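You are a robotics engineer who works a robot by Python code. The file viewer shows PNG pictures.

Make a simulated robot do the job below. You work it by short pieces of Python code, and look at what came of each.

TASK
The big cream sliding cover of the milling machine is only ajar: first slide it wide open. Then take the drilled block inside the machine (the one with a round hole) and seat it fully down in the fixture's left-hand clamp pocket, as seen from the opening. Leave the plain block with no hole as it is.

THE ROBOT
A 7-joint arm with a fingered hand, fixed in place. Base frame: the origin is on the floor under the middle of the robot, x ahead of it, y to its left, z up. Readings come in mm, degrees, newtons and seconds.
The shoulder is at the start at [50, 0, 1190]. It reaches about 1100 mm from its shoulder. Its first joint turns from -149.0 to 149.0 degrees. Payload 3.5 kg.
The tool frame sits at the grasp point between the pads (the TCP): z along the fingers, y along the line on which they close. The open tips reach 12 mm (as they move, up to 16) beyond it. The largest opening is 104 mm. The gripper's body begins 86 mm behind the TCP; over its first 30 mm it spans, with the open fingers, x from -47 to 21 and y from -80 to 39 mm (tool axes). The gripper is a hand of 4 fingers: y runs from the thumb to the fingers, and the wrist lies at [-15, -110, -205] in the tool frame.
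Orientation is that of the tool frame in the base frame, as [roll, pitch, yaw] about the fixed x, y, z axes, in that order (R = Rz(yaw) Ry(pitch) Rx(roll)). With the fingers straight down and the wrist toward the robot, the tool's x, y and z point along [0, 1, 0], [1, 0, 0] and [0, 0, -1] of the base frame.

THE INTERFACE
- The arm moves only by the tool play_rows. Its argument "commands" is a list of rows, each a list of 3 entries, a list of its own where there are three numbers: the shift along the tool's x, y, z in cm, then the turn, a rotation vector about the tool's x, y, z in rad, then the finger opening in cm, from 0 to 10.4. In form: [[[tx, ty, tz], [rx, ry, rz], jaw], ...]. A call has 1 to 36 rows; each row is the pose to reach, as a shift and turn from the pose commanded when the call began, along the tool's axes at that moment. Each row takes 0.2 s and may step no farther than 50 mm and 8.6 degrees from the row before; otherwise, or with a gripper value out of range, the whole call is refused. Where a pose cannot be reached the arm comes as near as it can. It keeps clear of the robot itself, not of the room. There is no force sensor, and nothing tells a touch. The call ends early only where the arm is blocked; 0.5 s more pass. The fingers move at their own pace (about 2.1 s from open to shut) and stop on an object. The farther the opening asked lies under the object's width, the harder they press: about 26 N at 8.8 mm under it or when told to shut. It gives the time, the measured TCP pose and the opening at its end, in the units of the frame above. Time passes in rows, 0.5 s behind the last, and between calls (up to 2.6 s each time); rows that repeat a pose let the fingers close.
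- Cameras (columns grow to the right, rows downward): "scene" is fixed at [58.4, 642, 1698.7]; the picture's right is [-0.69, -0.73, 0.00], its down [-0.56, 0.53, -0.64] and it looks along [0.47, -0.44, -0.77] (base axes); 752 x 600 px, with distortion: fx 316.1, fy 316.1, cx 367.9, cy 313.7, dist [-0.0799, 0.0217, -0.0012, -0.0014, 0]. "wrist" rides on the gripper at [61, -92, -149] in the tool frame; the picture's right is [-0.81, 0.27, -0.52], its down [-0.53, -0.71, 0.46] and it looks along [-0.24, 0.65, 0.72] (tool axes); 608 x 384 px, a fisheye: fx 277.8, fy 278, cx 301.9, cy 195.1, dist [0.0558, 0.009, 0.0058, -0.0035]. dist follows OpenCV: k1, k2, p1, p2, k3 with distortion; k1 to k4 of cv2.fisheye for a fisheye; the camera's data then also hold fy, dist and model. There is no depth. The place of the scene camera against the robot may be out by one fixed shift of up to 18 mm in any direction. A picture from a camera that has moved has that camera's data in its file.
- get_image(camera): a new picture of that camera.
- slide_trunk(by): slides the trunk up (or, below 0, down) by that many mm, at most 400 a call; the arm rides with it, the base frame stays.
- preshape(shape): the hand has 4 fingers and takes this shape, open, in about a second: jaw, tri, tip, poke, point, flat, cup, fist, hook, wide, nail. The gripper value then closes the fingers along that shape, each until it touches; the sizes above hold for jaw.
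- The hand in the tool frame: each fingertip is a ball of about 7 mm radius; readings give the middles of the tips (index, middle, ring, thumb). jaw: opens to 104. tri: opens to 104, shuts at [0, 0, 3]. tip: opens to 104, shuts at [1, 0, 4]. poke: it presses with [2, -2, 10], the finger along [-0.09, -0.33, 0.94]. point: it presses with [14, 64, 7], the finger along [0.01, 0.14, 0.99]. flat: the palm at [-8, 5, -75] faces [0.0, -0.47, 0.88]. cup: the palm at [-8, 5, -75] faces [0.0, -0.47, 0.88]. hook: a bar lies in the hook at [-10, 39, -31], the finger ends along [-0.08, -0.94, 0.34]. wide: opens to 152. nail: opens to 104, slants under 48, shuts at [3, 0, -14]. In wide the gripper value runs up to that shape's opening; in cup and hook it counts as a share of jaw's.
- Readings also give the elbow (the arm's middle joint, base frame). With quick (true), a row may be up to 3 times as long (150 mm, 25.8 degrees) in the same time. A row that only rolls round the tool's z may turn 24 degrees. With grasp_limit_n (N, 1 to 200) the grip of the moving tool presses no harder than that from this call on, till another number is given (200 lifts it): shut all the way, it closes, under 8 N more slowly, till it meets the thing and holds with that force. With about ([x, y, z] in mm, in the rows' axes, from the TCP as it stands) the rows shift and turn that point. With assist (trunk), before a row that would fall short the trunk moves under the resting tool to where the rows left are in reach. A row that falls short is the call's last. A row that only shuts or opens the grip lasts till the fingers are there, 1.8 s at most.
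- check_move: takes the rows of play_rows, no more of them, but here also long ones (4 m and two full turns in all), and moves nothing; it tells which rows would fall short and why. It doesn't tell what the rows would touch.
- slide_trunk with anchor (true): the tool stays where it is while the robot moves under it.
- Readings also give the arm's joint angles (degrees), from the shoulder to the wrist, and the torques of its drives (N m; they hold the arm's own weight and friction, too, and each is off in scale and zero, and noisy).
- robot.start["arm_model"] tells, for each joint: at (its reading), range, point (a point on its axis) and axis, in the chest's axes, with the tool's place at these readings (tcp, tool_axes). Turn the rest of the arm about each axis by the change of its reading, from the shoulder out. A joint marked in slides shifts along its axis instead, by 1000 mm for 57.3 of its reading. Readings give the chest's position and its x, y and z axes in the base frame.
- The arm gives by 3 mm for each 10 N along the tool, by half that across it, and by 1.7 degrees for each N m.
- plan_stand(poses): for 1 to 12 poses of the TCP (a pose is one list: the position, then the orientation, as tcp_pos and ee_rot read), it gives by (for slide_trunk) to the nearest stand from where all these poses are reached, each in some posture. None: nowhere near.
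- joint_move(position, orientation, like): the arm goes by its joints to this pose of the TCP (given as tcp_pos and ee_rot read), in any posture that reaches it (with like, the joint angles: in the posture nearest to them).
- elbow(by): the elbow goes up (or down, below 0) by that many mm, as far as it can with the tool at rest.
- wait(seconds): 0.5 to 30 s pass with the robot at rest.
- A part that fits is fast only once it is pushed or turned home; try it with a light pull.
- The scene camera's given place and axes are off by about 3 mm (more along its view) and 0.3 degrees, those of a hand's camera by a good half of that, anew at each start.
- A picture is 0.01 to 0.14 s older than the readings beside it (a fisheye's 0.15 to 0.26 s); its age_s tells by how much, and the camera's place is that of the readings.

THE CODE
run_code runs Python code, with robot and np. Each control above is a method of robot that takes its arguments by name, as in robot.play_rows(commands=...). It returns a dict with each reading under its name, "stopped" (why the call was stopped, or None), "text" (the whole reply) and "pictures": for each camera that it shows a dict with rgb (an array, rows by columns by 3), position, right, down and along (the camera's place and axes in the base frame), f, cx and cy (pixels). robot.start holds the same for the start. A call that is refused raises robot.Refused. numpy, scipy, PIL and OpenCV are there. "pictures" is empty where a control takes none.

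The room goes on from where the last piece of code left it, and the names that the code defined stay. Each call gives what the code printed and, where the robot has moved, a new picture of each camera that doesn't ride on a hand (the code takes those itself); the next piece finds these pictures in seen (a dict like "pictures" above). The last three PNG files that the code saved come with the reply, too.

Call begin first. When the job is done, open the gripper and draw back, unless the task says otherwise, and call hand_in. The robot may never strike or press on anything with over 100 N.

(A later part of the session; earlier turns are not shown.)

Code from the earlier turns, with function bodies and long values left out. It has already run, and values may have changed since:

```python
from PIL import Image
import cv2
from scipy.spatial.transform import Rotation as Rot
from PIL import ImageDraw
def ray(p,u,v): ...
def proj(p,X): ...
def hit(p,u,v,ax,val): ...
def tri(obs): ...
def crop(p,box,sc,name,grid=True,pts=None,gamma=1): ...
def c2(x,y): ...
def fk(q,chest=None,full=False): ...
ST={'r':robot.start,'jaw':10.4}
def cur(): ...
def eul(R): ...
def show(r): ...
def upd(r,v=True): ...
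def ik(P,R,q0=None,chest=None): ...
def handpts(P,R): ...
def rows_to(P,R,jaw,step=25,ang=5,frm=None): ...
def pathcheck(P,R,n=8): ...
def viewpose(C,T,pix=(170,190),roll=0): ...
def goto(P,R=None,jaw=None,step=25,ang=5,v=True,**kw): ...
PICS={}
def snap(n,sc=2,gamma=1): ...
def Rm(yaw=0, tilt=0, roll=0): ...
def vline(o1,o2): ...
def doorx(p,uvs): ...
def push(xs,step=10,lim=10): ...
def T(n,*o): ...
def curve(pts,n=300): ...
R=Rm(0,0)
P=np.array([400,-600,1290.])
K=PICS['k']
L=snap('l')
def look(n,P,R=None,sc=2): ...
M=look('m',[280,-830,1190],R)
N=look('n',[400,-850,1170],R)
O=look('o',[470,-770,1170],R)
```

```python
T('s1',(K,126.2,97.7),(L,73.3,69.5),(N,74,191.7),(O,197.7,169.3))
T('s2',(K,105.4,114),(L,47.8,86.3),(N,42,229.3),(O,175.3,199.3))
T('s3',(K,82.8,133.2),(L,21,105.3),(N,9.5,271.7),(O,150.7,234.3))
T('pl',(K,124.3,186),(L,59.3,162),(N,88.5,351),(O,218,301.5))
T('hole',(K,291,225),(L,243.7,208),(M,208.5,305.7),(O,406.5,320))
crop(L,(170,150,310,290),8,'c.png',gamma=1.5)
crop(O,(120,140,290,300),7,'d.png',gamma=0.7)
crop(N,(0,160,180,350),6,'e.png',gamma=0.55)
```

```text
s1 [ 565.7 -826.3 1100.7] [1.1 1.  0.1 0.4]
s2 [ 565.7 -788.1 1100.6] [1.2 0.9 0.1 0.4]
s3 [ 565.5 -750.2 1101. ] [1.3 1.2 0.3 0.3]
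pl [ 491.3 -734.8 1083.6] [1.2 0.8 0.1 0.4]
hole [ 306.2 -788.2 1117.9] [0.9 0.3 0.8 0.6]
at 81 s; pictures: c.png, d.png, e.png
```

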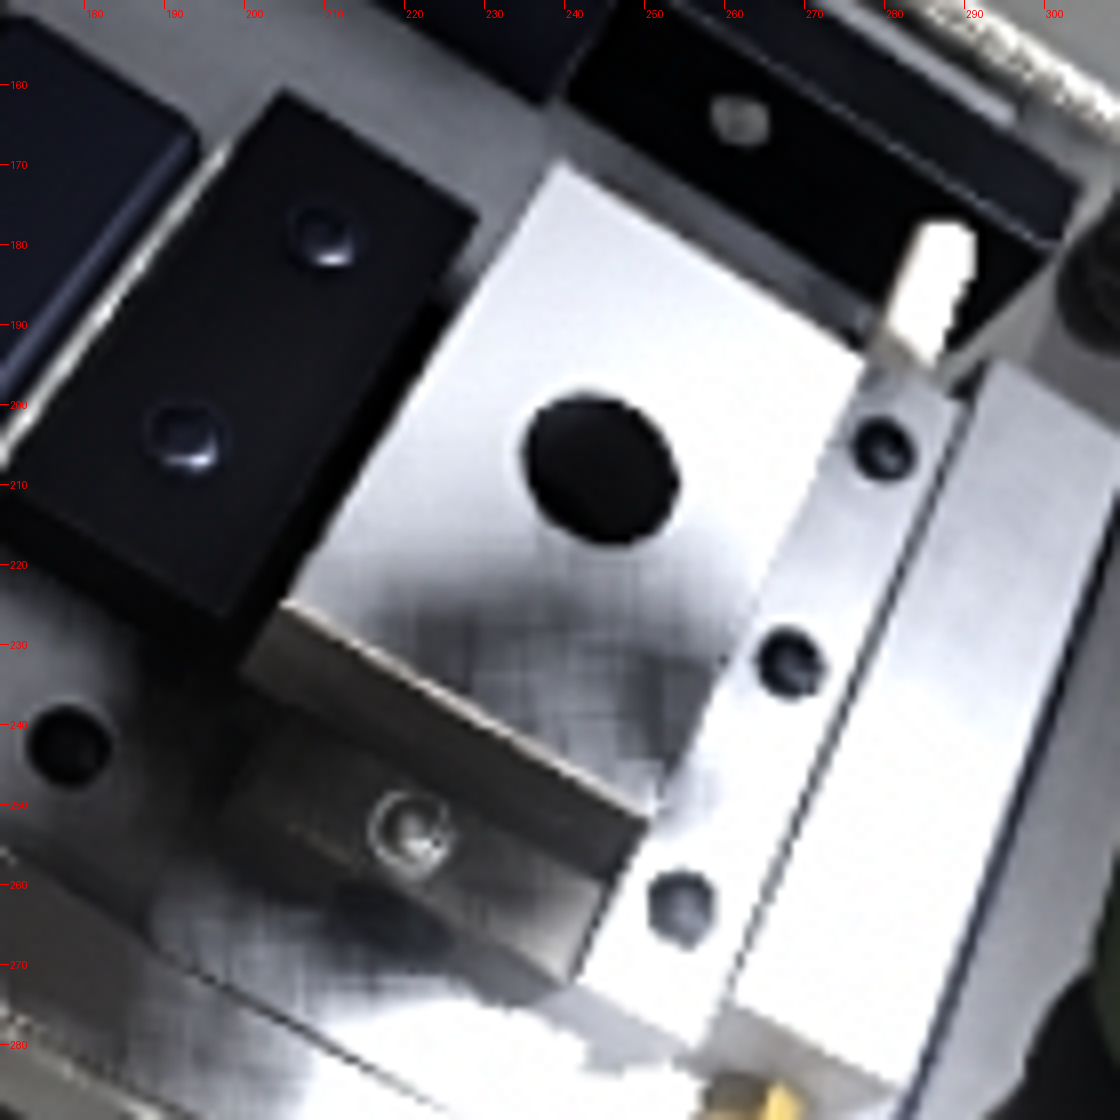

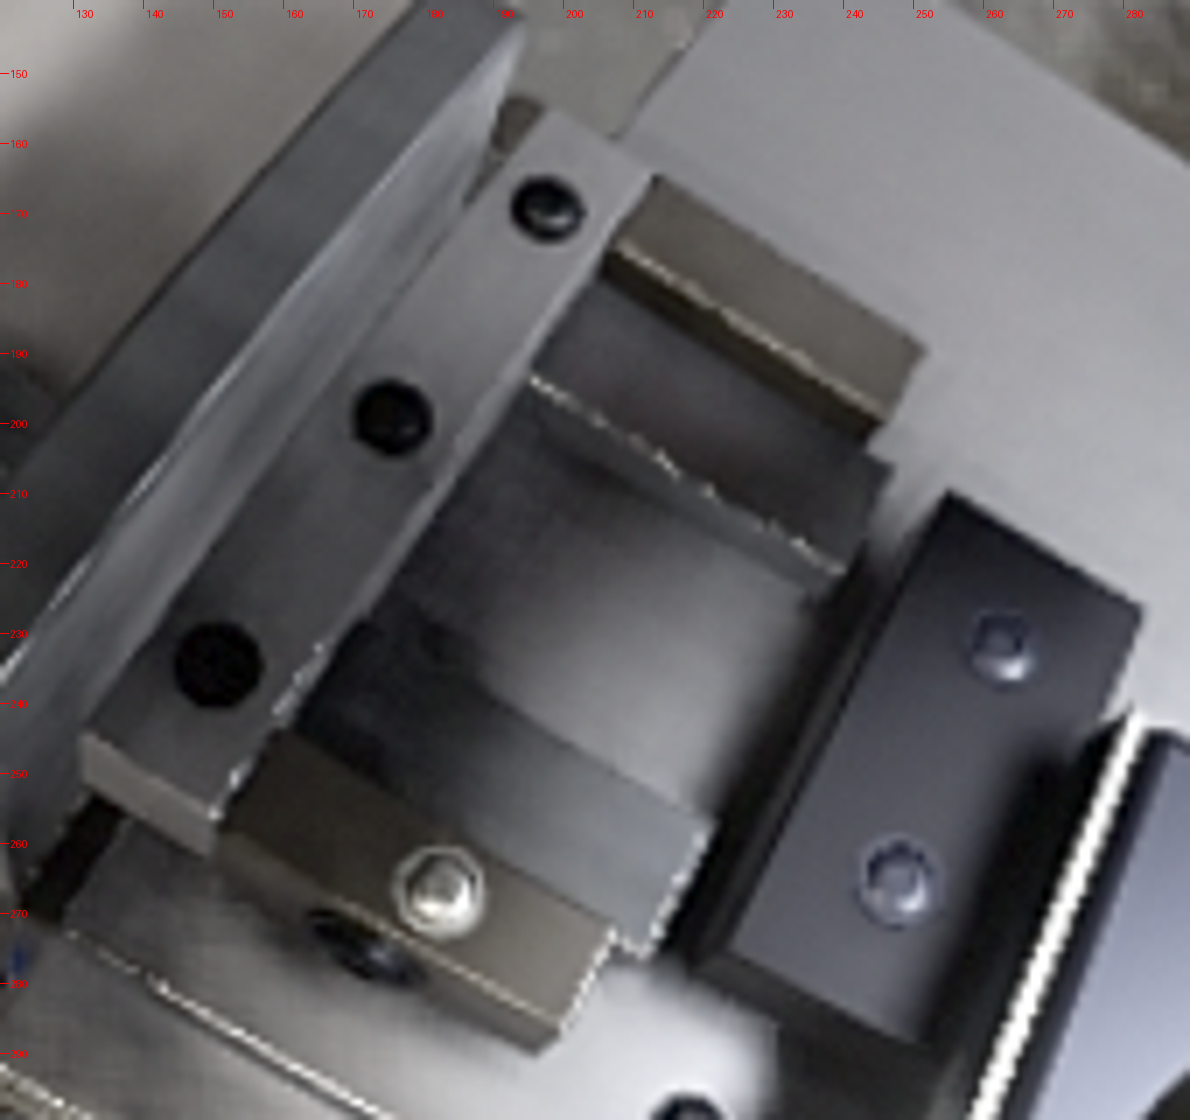

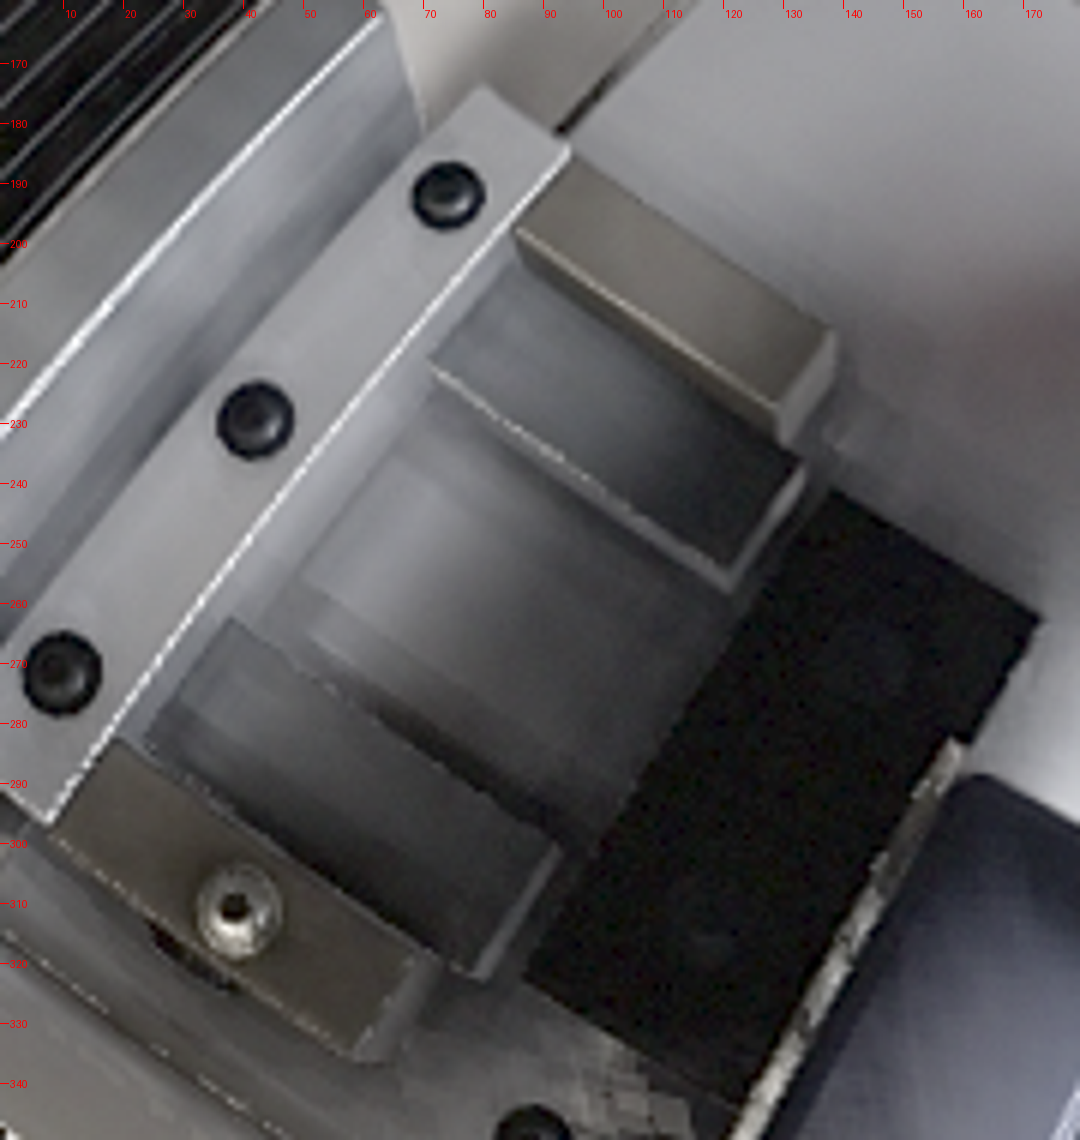

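```python
k_=lambda x,y:(K,50+x/7-.5,60+y/7-.5)
k2=lambda x,y:(K,220+x/7-.5,160+y/7-.5)
l_=lambda x,y:(L,170+x/8-.5,150+y/8-.5)
o_=lambda x,y:(O,120+x/7-.5,140+y/7-.5)
n_=lambda x,y:(N,x/6-.5,160+y/6-.5)
T('far stop inner L',k_(585,298),o_(612,241),n_(516,231))
T('far stop inner R',k_(770,422),o_(886,418),n_(779,412))
T('far stop outer R',k_(815,380),o_(927,350),n_(834,334))
T('near stop inner L',k_(268,563),o_(283,728),n_(122,738))
T('near stop inner R',k_(477,702),o_(613,930),n_(416,956))
T('near stop outer R',k_(424,763),o_(559,1033),n_(357,1052))
T('jaw near corner',k_(213,606),o_(213,819),n_(49,821))
T('jaw far corner',k_(626,257),o_(654,175),n_(571,150))
T('clamp far',k_(810,468),o_(950,491),n_(831,487))
T('clamp near',k_(548,728),o_(722,950),n_(524,975))
T('clamp far2',k_(952,563),o_(1143,607),n_(1043,618))
T('rest far inner R',k_(722,522),o_(845,572),n_(725,578))
T('rest far inner L',k_(512,383),o_(527,376),n_(430,365))
T('rest near inner R',k_(582,665),o_(708,826),n_(556,843))
T('rest near outer R',k_(503,742),o_(644,952),n_(474,975))
print()
T('blk far L',k2(455,230),l_(560,158),(M,203,252))
T('blk near L',k2(299,573),l_(283,603),(M,157,334))
T('blk near R',k2(556,716),l_(652,818))
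T('blk far R',k2(674,371),l_(866,358))
T('Rs1',k2(676,433),l_(884,449),(M,257.5,288.5))
T('Rs2',k2(624,597),l_(789,662))
T('Rs3',k2(563,779),l_(681,908),(M,224.5,368))
T('Rclamp far',k2(382,264),l_(480,215))
T('Rclamp near',k2(232,578),l_(222,615))
T('Rpl',k2(112,672),l_(69,745),(M,132.5,344))
for uv in [l_(560,158),l_(283,603),l_(652,818),l_(866,358)]: print(hit(*uv,2,1118))
def ortho(p,x0,x1,y0,y1,z,sc=6,gamma=1):
    # as seen from the opening: +x to the left, -y up
    xs=np.arange(x1,x0,-1/sc);ys=np.arange(y0,y1,1/sc)
    X,Y=np.meshgrid(xs,ys);uv=proj(p,np.stack([X.ravel(),Y.ravel(),np.full(X.size,z)],1)).astype(np.float32)
    a=cv2.remap(p['rgb'],uv[:,0].reshape(X.shape),uv[:,1].reshape(X.shape),cv2.INTER_CUBIC)
    a=(255*(a/255.)**gamma).astype(np.uint8)
    im=Image.fromarray(a);d=ImageDraw.Draw(im)
    for x in range(int(np.ceil(x0/10)*10),int(x1),10):
        u=(x1-x)*sc;d.line([u,0,u,8],fill=(255,0,0));d.text((u-8,9),str(x),fill=(255,0,0))
        for y in range(int(np.ceil(y0/10)*10),int(y1),10): d.point([(u,(y-y0)*sc),(u+1,(y-y0)*sc),(u,(y-y0)*sc+1),(u+1,(y-y0)*sc+1)],fill=(255,0,0))
    for y in range(int(np.ceil(y0/10)*10),int(y1),10):
        v=(y-y0)*sc;d.line([0,v,8,v],fill=(255,0,0));d.text((9,v-5),str(y),fill=(255,0,0))
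    return im
def cat(ims,name):
    W=sum(i.width for i in ims);o=Image.new('RGB',(W,max(i.height for i in ims)));x=0
    for i in ims:o.paste(i,(x,0));x+=i.width
    o.save(name)
cat([ortho(O,470,590,-850,-720,1100,gamma=.7),ortho(N,470,590,-850,-720,1100,gamma=.6)],'c.png')
cat([ortho(L,250,370,-870,-720,1118),ortho(M,250,370,-870,-720,1118)],'d.png')
```

```text
far stop inner L [ 556.  -828.2 1098.8] [0.7 0.6 0.4]
far stop inner R [ 512.1 -828.  1098.9] [0.8 0.5 0.4]
far stop outer R [ 511.8 -840.8 1100.1] [0.5 0.4 0.2]
near stop inner L [ 555.8 -748.1 1099. ] [1.2 0.6 0.7]
near stop inner R [ 511.9 -747.7 1100.5] [0.6 0.3 0.6]
near stop outer R [ 512.1 -734.7 1098.9] [0.4 0.5 0.5]
jaw near corner [ 556.8 -735.4 1099.7] [0.6 0.5 0.5]
jaw far corner [ 557.1 -841.2 1099.4] [0.8 0.5 0.4]
clamp far [ 500.  -822.9 1100.4] [0.4 0.3 0.2]
clamp near [ 500.2 -752.1 1099.7] [1.1 0.6 0.8]
clamp far2 [ 468.4 -823.2 1100.1] [0.7 0.6 0.4]
rest far inner R [ 506.4 -807.  1094.3] [0.5 0.4 0.4]
rest far inner L [ 555.7 -808.2 1091.9] [0.6 0.3 0.4]
rest near inner R [ 506.5 -767.8 1092.9] [0.5 0.4 0.6]
rest near outer R [ 506.9 -749.1 1092.8] [1.1 0.3 0.8]

blk far L [ 329.6 -827.2 1115.2] [0.7 0.8 0.3]
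blk near L [ 330.3 -751.5 1115. ] [0.6 0.6 0.6]
blk near R [ 280.1 -753.7 1112.2] [0.3 0.3]
blk far R [ 280.6 -827.5 1114.9] [0.5 0.5]
Rs1 [ 268.6 -828.5 1098.4] [0.6 0.6 0.7]
Rs2 [ 269.2 -789.6 1099. ] [0.6 0.6]
Rs3 [ 269.4 -750.8 1099.5] [0.5 0.5 0.4]
Rclamp far [ 334.9 -827.  1095.5] [0.5 0.5]
Rclamp near [ 335.3 -755.4 1095.1] [0.7 0.7]
Rpl [ 343.6 -736.1 1080.8] [0.5 0.7 0.3]
[ 330.  -825.9 1118. ]
[ 330.  -750.7 1118. ]
[ 281.5 -751.2 1118. ]
[ 281.3 -825.6 1118. ]
at 81 s; pictures: c.png, d.png
```

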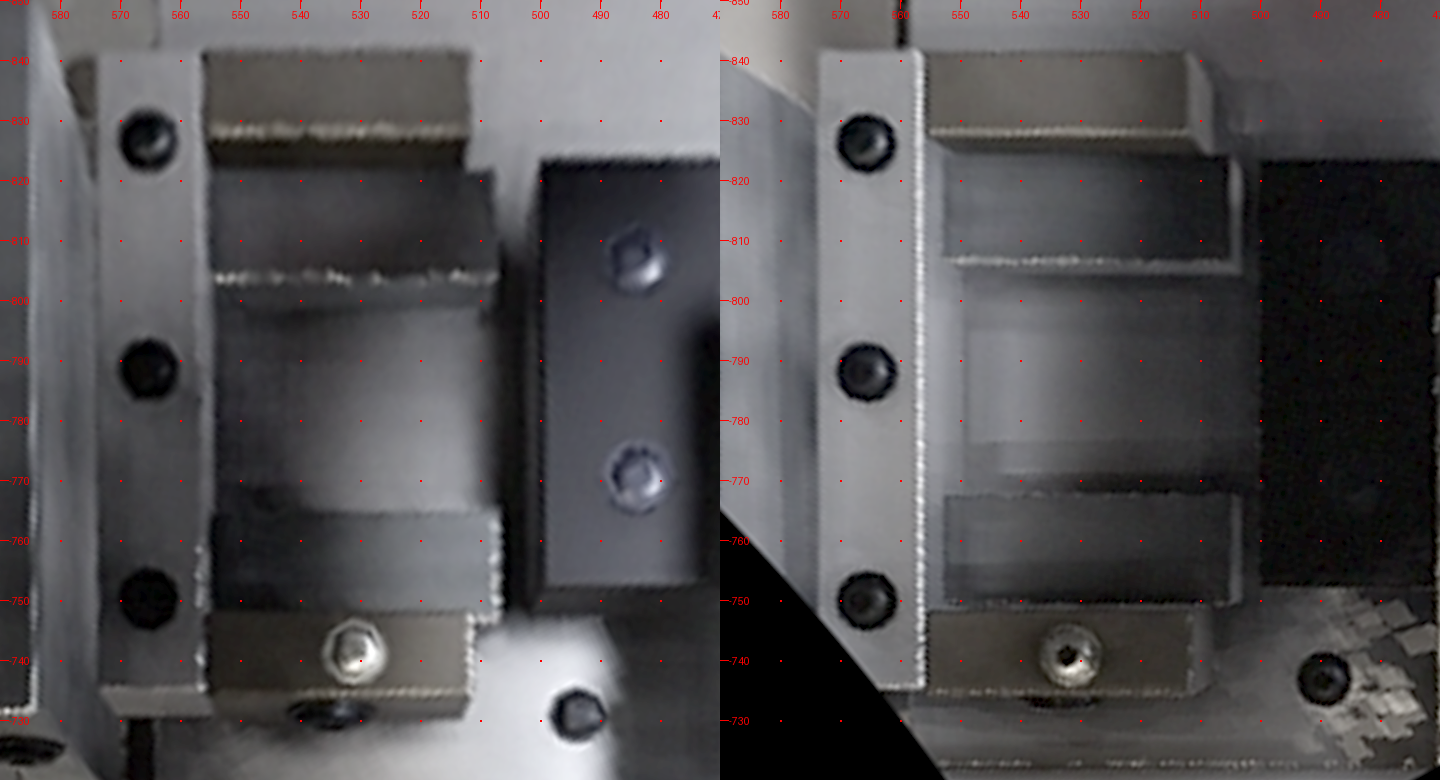

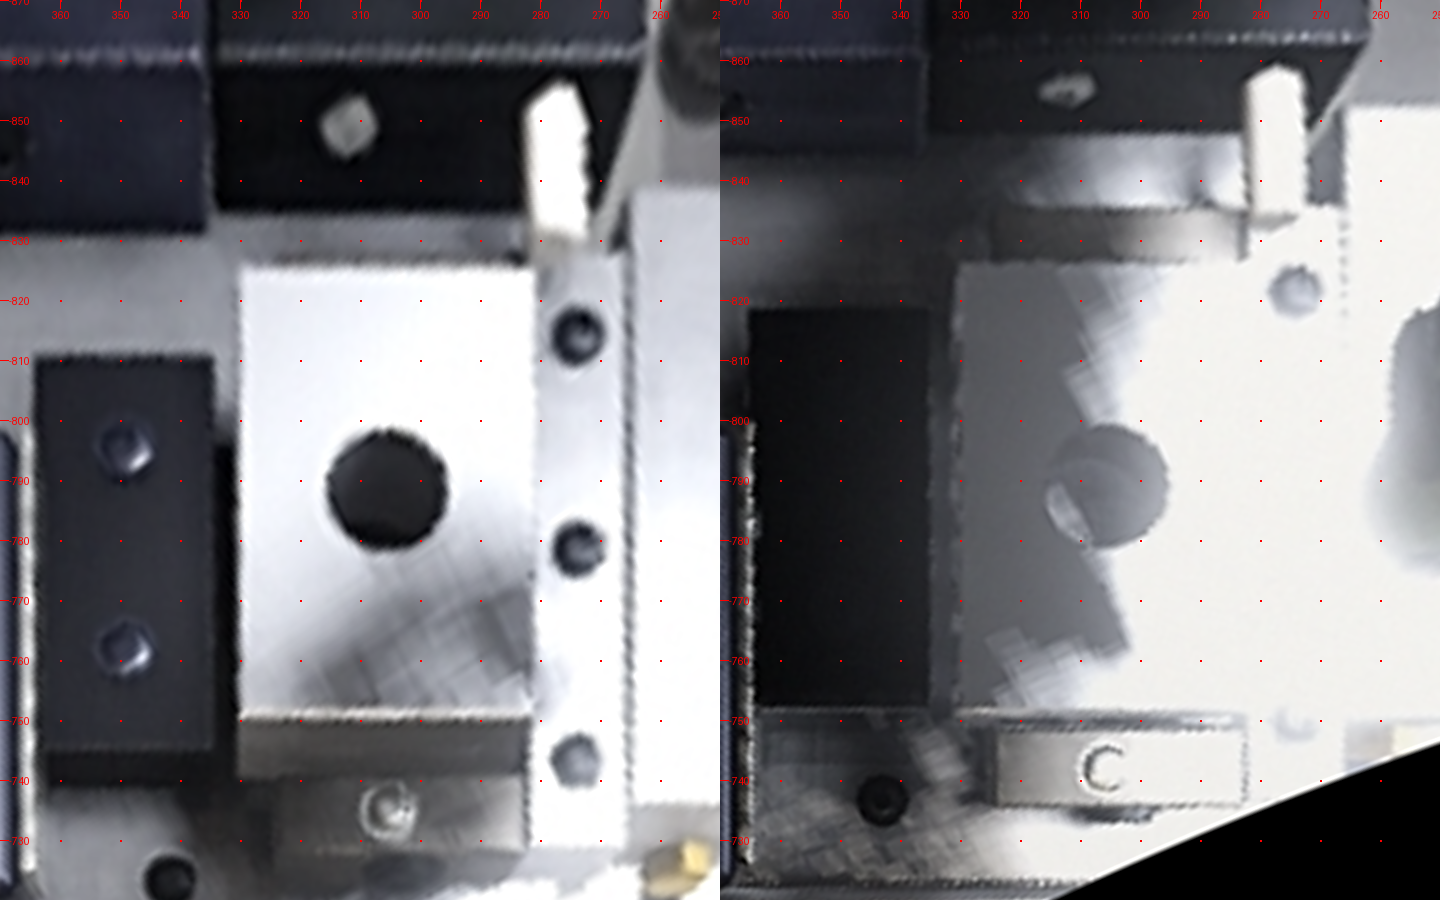

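```python
T('pin top',l_(945,228),(M,265.5,252.5),(N,372,319))
T('pin near',l_(915,345),(M,260,274),(N,371,337))
T('bar corner',l_(1058,247),(M,286,253))
T('bar corner2',l_(1082,188),(M,289,243))
goto([400,-770,1190],R,v=False)
r=upd(robot.preshape(shape='tri'));print(r['fingertips'])
for j in (9.4,7.6,6.8,9.4):
    ST['jaw']=j
    r=robot.play_rows(commands=[[[0,0,0],[0,0,0],j]]*3);upd(r,False);print(j,r['grip_width'],r['fingertips'])
snap('p');
```

```text
pin top [ 278.  -858.4 1111.7] [0.8 0.6 1.3]
pin near [ 273.9 -839.3 1109.1] [0.3 1.  0.7]
bar corner [ 259.4 -869.7 1111.3] [0.8 0.8]
bar corner2 [ 260.9 -879.4 1114.8] [0.4 0.4]
t 83.1 tcp [403.7, -770.3, 1191.7] rot [-179.9, -0.1, 0.3] w 101.8 stop None
  q [62.8, 105.7, 10.6, 10.6, -16.6, -72.5, 27.3] tq [0.29, 18.25, 11.33, 8.38, -0.37, 0.99, 0.05] chest [-0.9, -0.8, 1189.9]
[[8.1, 57.7, 3.1], [-8.8, 59.1, 4.4], [-24.6, -7.6, -50.7], [-0.2, -59.4, 2.3]]
9.4 95.9 [[9.3, 54.0, 3.9], [-9.2, 54.5, 3.2], [-25.3, -6.4, -54.1], [0.2, -54.6, 2.3]]
7.6 74.8 [[8.5, 44.4, 3.6], [-9.1, 45.0, 3.6], [-25.3, -6.4, -54.1], [-0.5, -45.5, 2.7]]
6.8 68.6 [[8.5, 41.1, 4.0], [-8.7, 40.7, 4.1], [-25.3, -6.4, -54.1], [-0.1, -42.0, 3.1]]
9.4 95.2 [[9.1, 53.5, 3.9], [-9.5, 54.2, 3.7], [-25.3, -6.4, -54.1], [0.4, -55.6, 2.2]]
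at 88 s; pictures: scene, w_p.png
```

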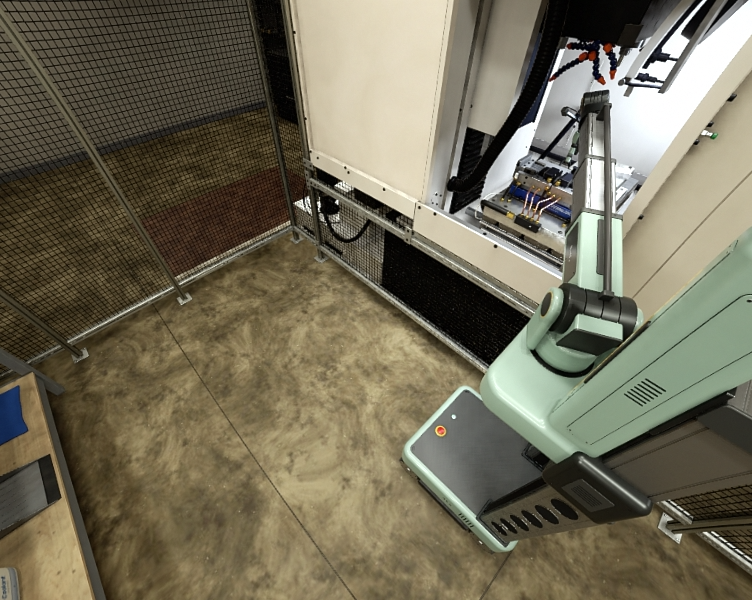

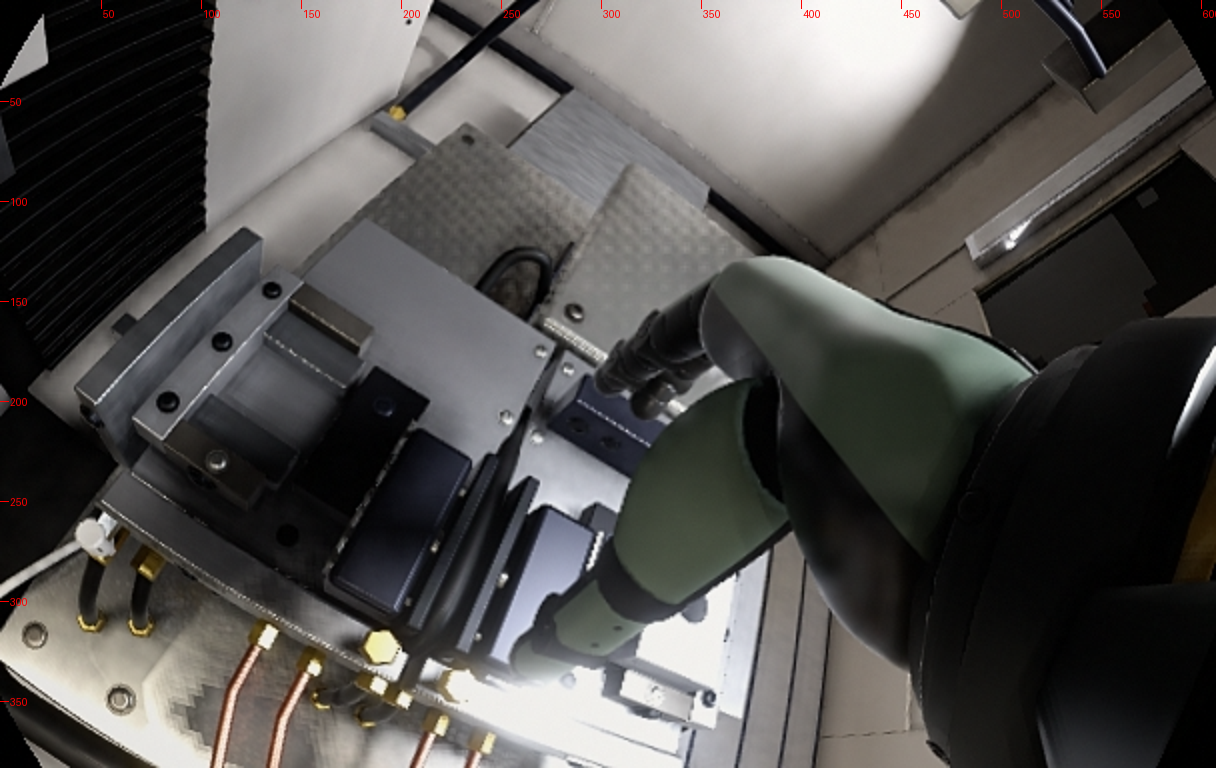

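```python
T('stop screw L',o_(440,890),n_(237,908),k_(351,660))
T('stop screw R',l_(410,830),(M,182.5,361),(O,391,364))
def fine(P,R,jaw=None,n=2,step=15,tol=0.6):
    for i in range(n+1):
        ST['cmd']=None
        r=goto(P,R,jaw,step=step,v=False)
        p,rr=cur();e=np.linalg.norm(p-P);a=np.degrees(Rot.from_matrix(rr.T@R).magnitude())
        if r['stopped'] or (e<tol and a<0.25): break
    show(r);return r
RG=Rm(0,0)
fine(np.array([305.7,-788.5,1150]),RG,9.6)
robot.wait(seconds=0.5)
Q=snap('q')
blk=np.array([[x,y,1117.5] for x in (280.7,330.4) for y in (-826.5,-751)])
p_,R_=cur()
tips=p_+np.array(ST['r']['fingertips'])@R_.T;print(tips)
crop(Q,(180,140,380,370),5,'c.png',pts=np.vstack([blk,tips]),gamma=1.3)
```

```text
stop screw L [ 531.5 -740.7 1102.4] [0.4 0.5 0.8]
stop screw R [ 303.5 -741.6 1102.2] [0.3 0.5 0.5]
t 91.4 tcp [305.0, -790.1, 1149.6] rot [179.9, 0.0, -0.2] w 96.9 stop None
  q [70.4, 103.0, 9.7, 9.7, -12.8, -68.0, 20.8] tq [0.07, 18.22, 9.59, 7.56, -0.37, 1.11, 0.07] chest [-1.0, -0.8, 1189.9]
[[ 314.2 -845.4 1145.7]
 [ 295.4 -844.6 1145.8]
 [ 279.7 -783.5 1203.7]
 [ 305.6 -734.5 1147.3]]
at 92 s; pictures: scene, w_q.png, c.png
```

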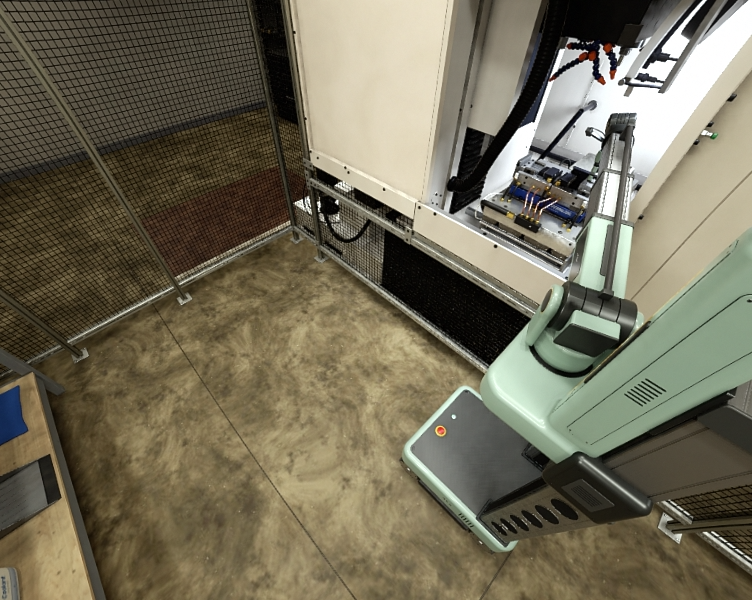

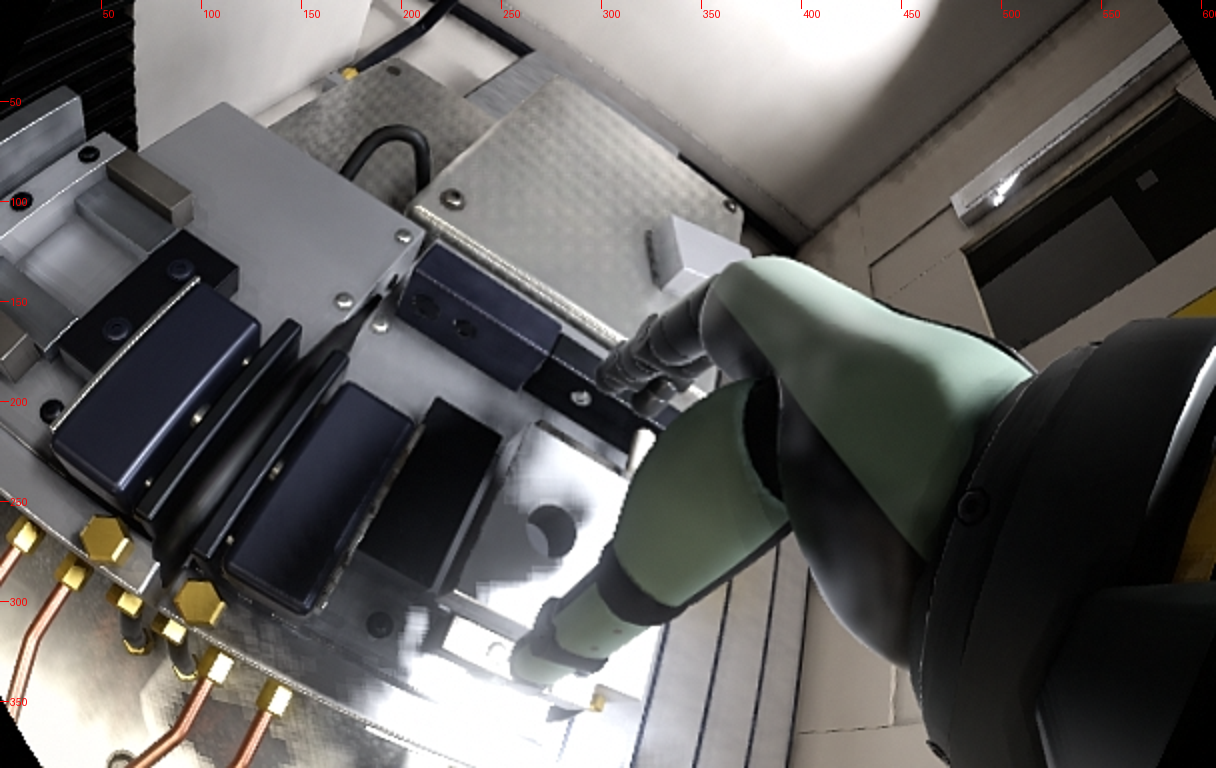

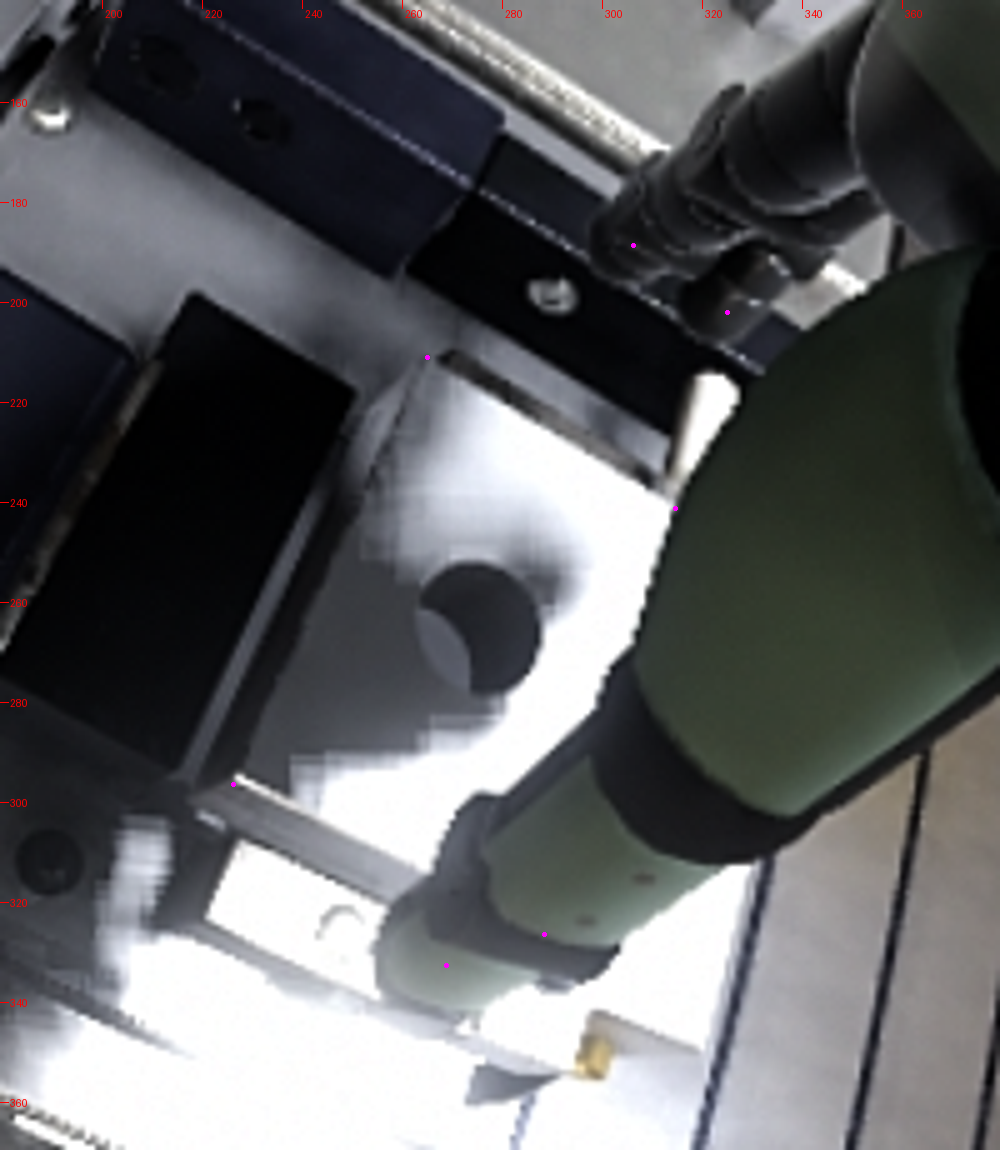

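```python
fine(np.array([306,-788.7,1126]),RG,9.6,n=1,step=8)
fine(np.array([306,-788.7,1114.3]),RG,9.6,n=1,step=4,tol=1.0)
robot.wait(seconds=0.5)
Q2=snap('r')
p_,R_=cur()
tips=p_+np.array(ST['r']['fingertips'])@R_.T;print(tips)
crop(Q2,(180,140,380,370),5,'c.png',pts=np.vstack([blk,tips]),gamma=1.0)
```

```text
t 94.1 tcp [306.1, -789.1, 1126.9] rot [-179.7, 0.3, -0.2] w 96.9 stop None
  q [70.3, 101.2, 9.6, 9.6, -13.1, -66.8, 21.3] tq [0.72, 17.9, 7.65, 5.88, -0.27, 1.07, 0.04] chest [-1.0, -0.8, 1189.9]
t 96.0 tcp [304.9, -788.0, 1113.3] rot [179.8, -0.1, 0.3] w 97.3 stop None
  q [70.4, 100.3, 9.5, 9.5, -12.8, -65.2, 21.1] tq [0.51, 17.98, 7.43, 5.76, -0.23, 0.88, 0.09] chest [-1.0, -0.8, 1189.9]
[[ 314.6 -843.3 1109.5]
 [ 295.8 -842.6 1109.6]
 [ 279.5 -781.5 1167.3]
 [ 303.9 -730.2 1110.2]]
at 96 s; pictures: scene, w_r.png, c.png
```

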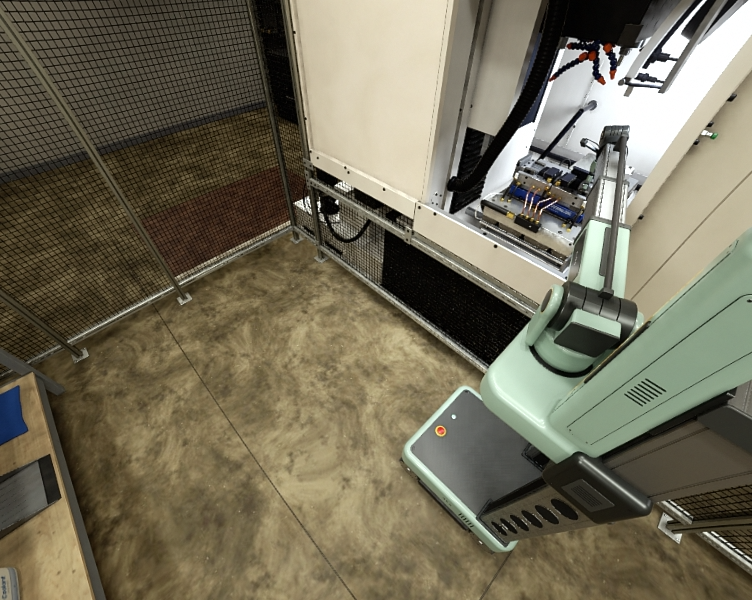

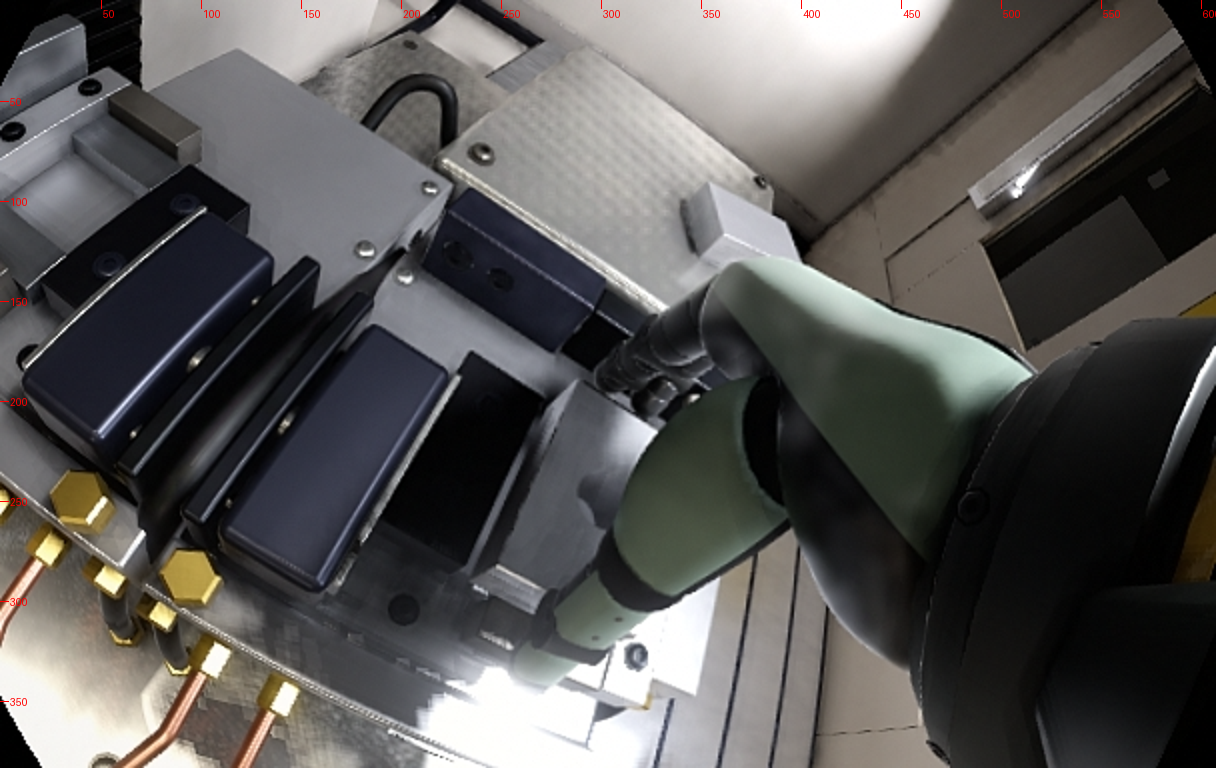

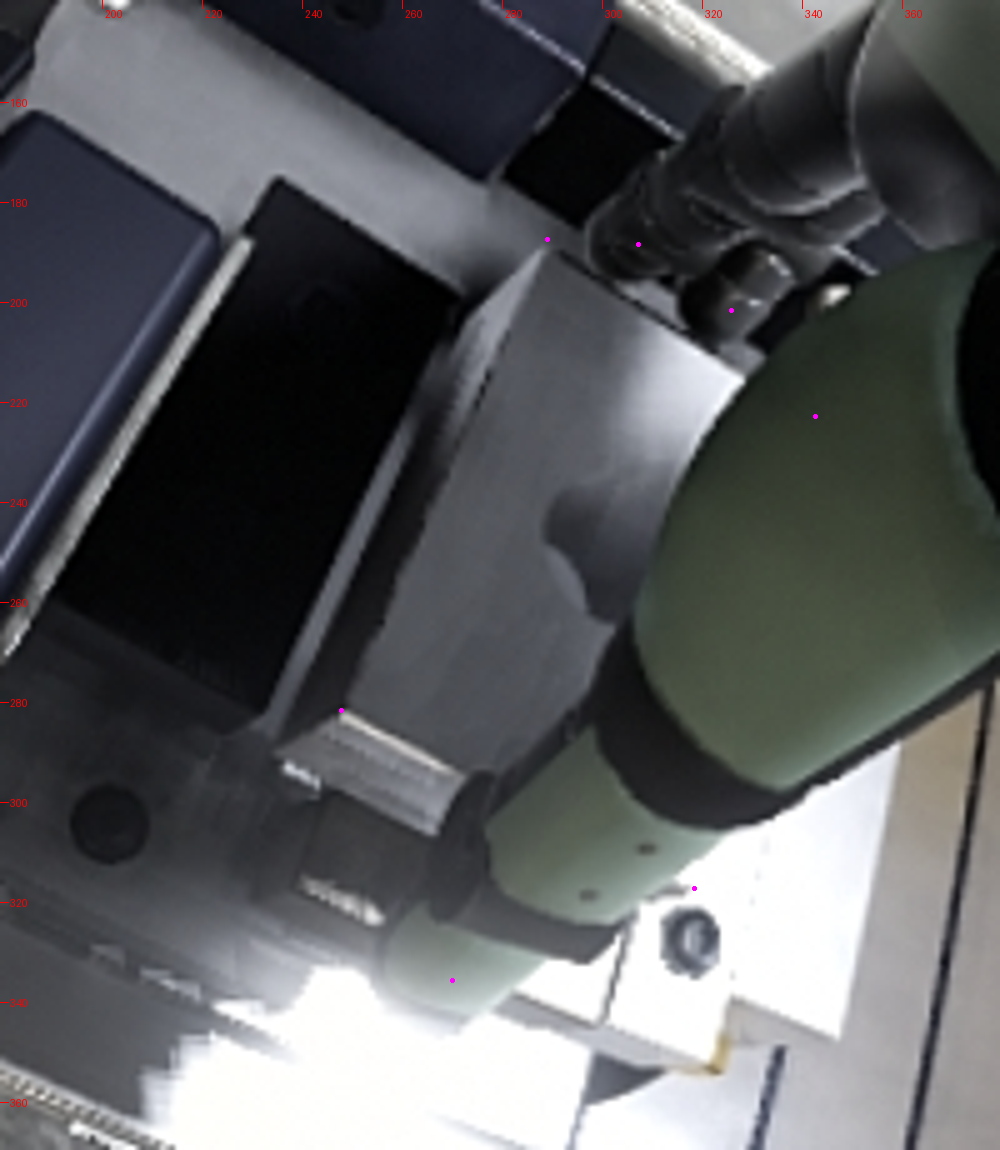

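```python
print(ST['r']['fingertips'])
def rel(d,jaw=None,n=2,rv=(0,0,0),v=True,**kw):
    if jaw is None: jaw=ST['jaw']
    ST['jaw']=jaw;ST['cmd']=None
    R0=cur()[1];dt=R0.T@np.array(d,float);rt=R0.T@np.radians(np.array(rv,float))
    r=upd(robot.play_rows(commands=[[(dt*i/n/10).tolist(),(rt*i/n).tolist(),jaw] for i in range(1,n+1)],**kw),v)
    if v: print('  tips',r['fingertips'])
    return r
rel([0,0,4]);
Q3=snap('s')
crop(Q3,(220,240,360,370),8,'c.png',gamma=1.0)
crop(Q2,(220,240,360,370),8,'d.png',gamma=1.0)
```

```text
[[9.4, 55.3, 4.0], [-9.4, 54.5, 3.9], [-25.3, -6.4, -54.1], [-0.7, -57.8, 2.9]]
t 97.2 tcp [307.0, -787.9, 1118.2] rot [179.8, -0.2, 0.3] w 95.3 stop None
  q [70.3, 100.6, 9.5, 9.5, -12.8, -65.5, 21.1] tq [0.11, 18.18, 7.82, 6.11, -0.32, 0.88, 0.04] chest [-1.0, -0.8, 1189.9]
  tips [[9.4, 55.3, 4.0], [-9.4, 54.5, 3.9], [-25.3, -6.4, -54.1], [0.0, -55.7, 3.1]]
at 97 s; pictures: scene, w_s.png, c.png, d.png
```

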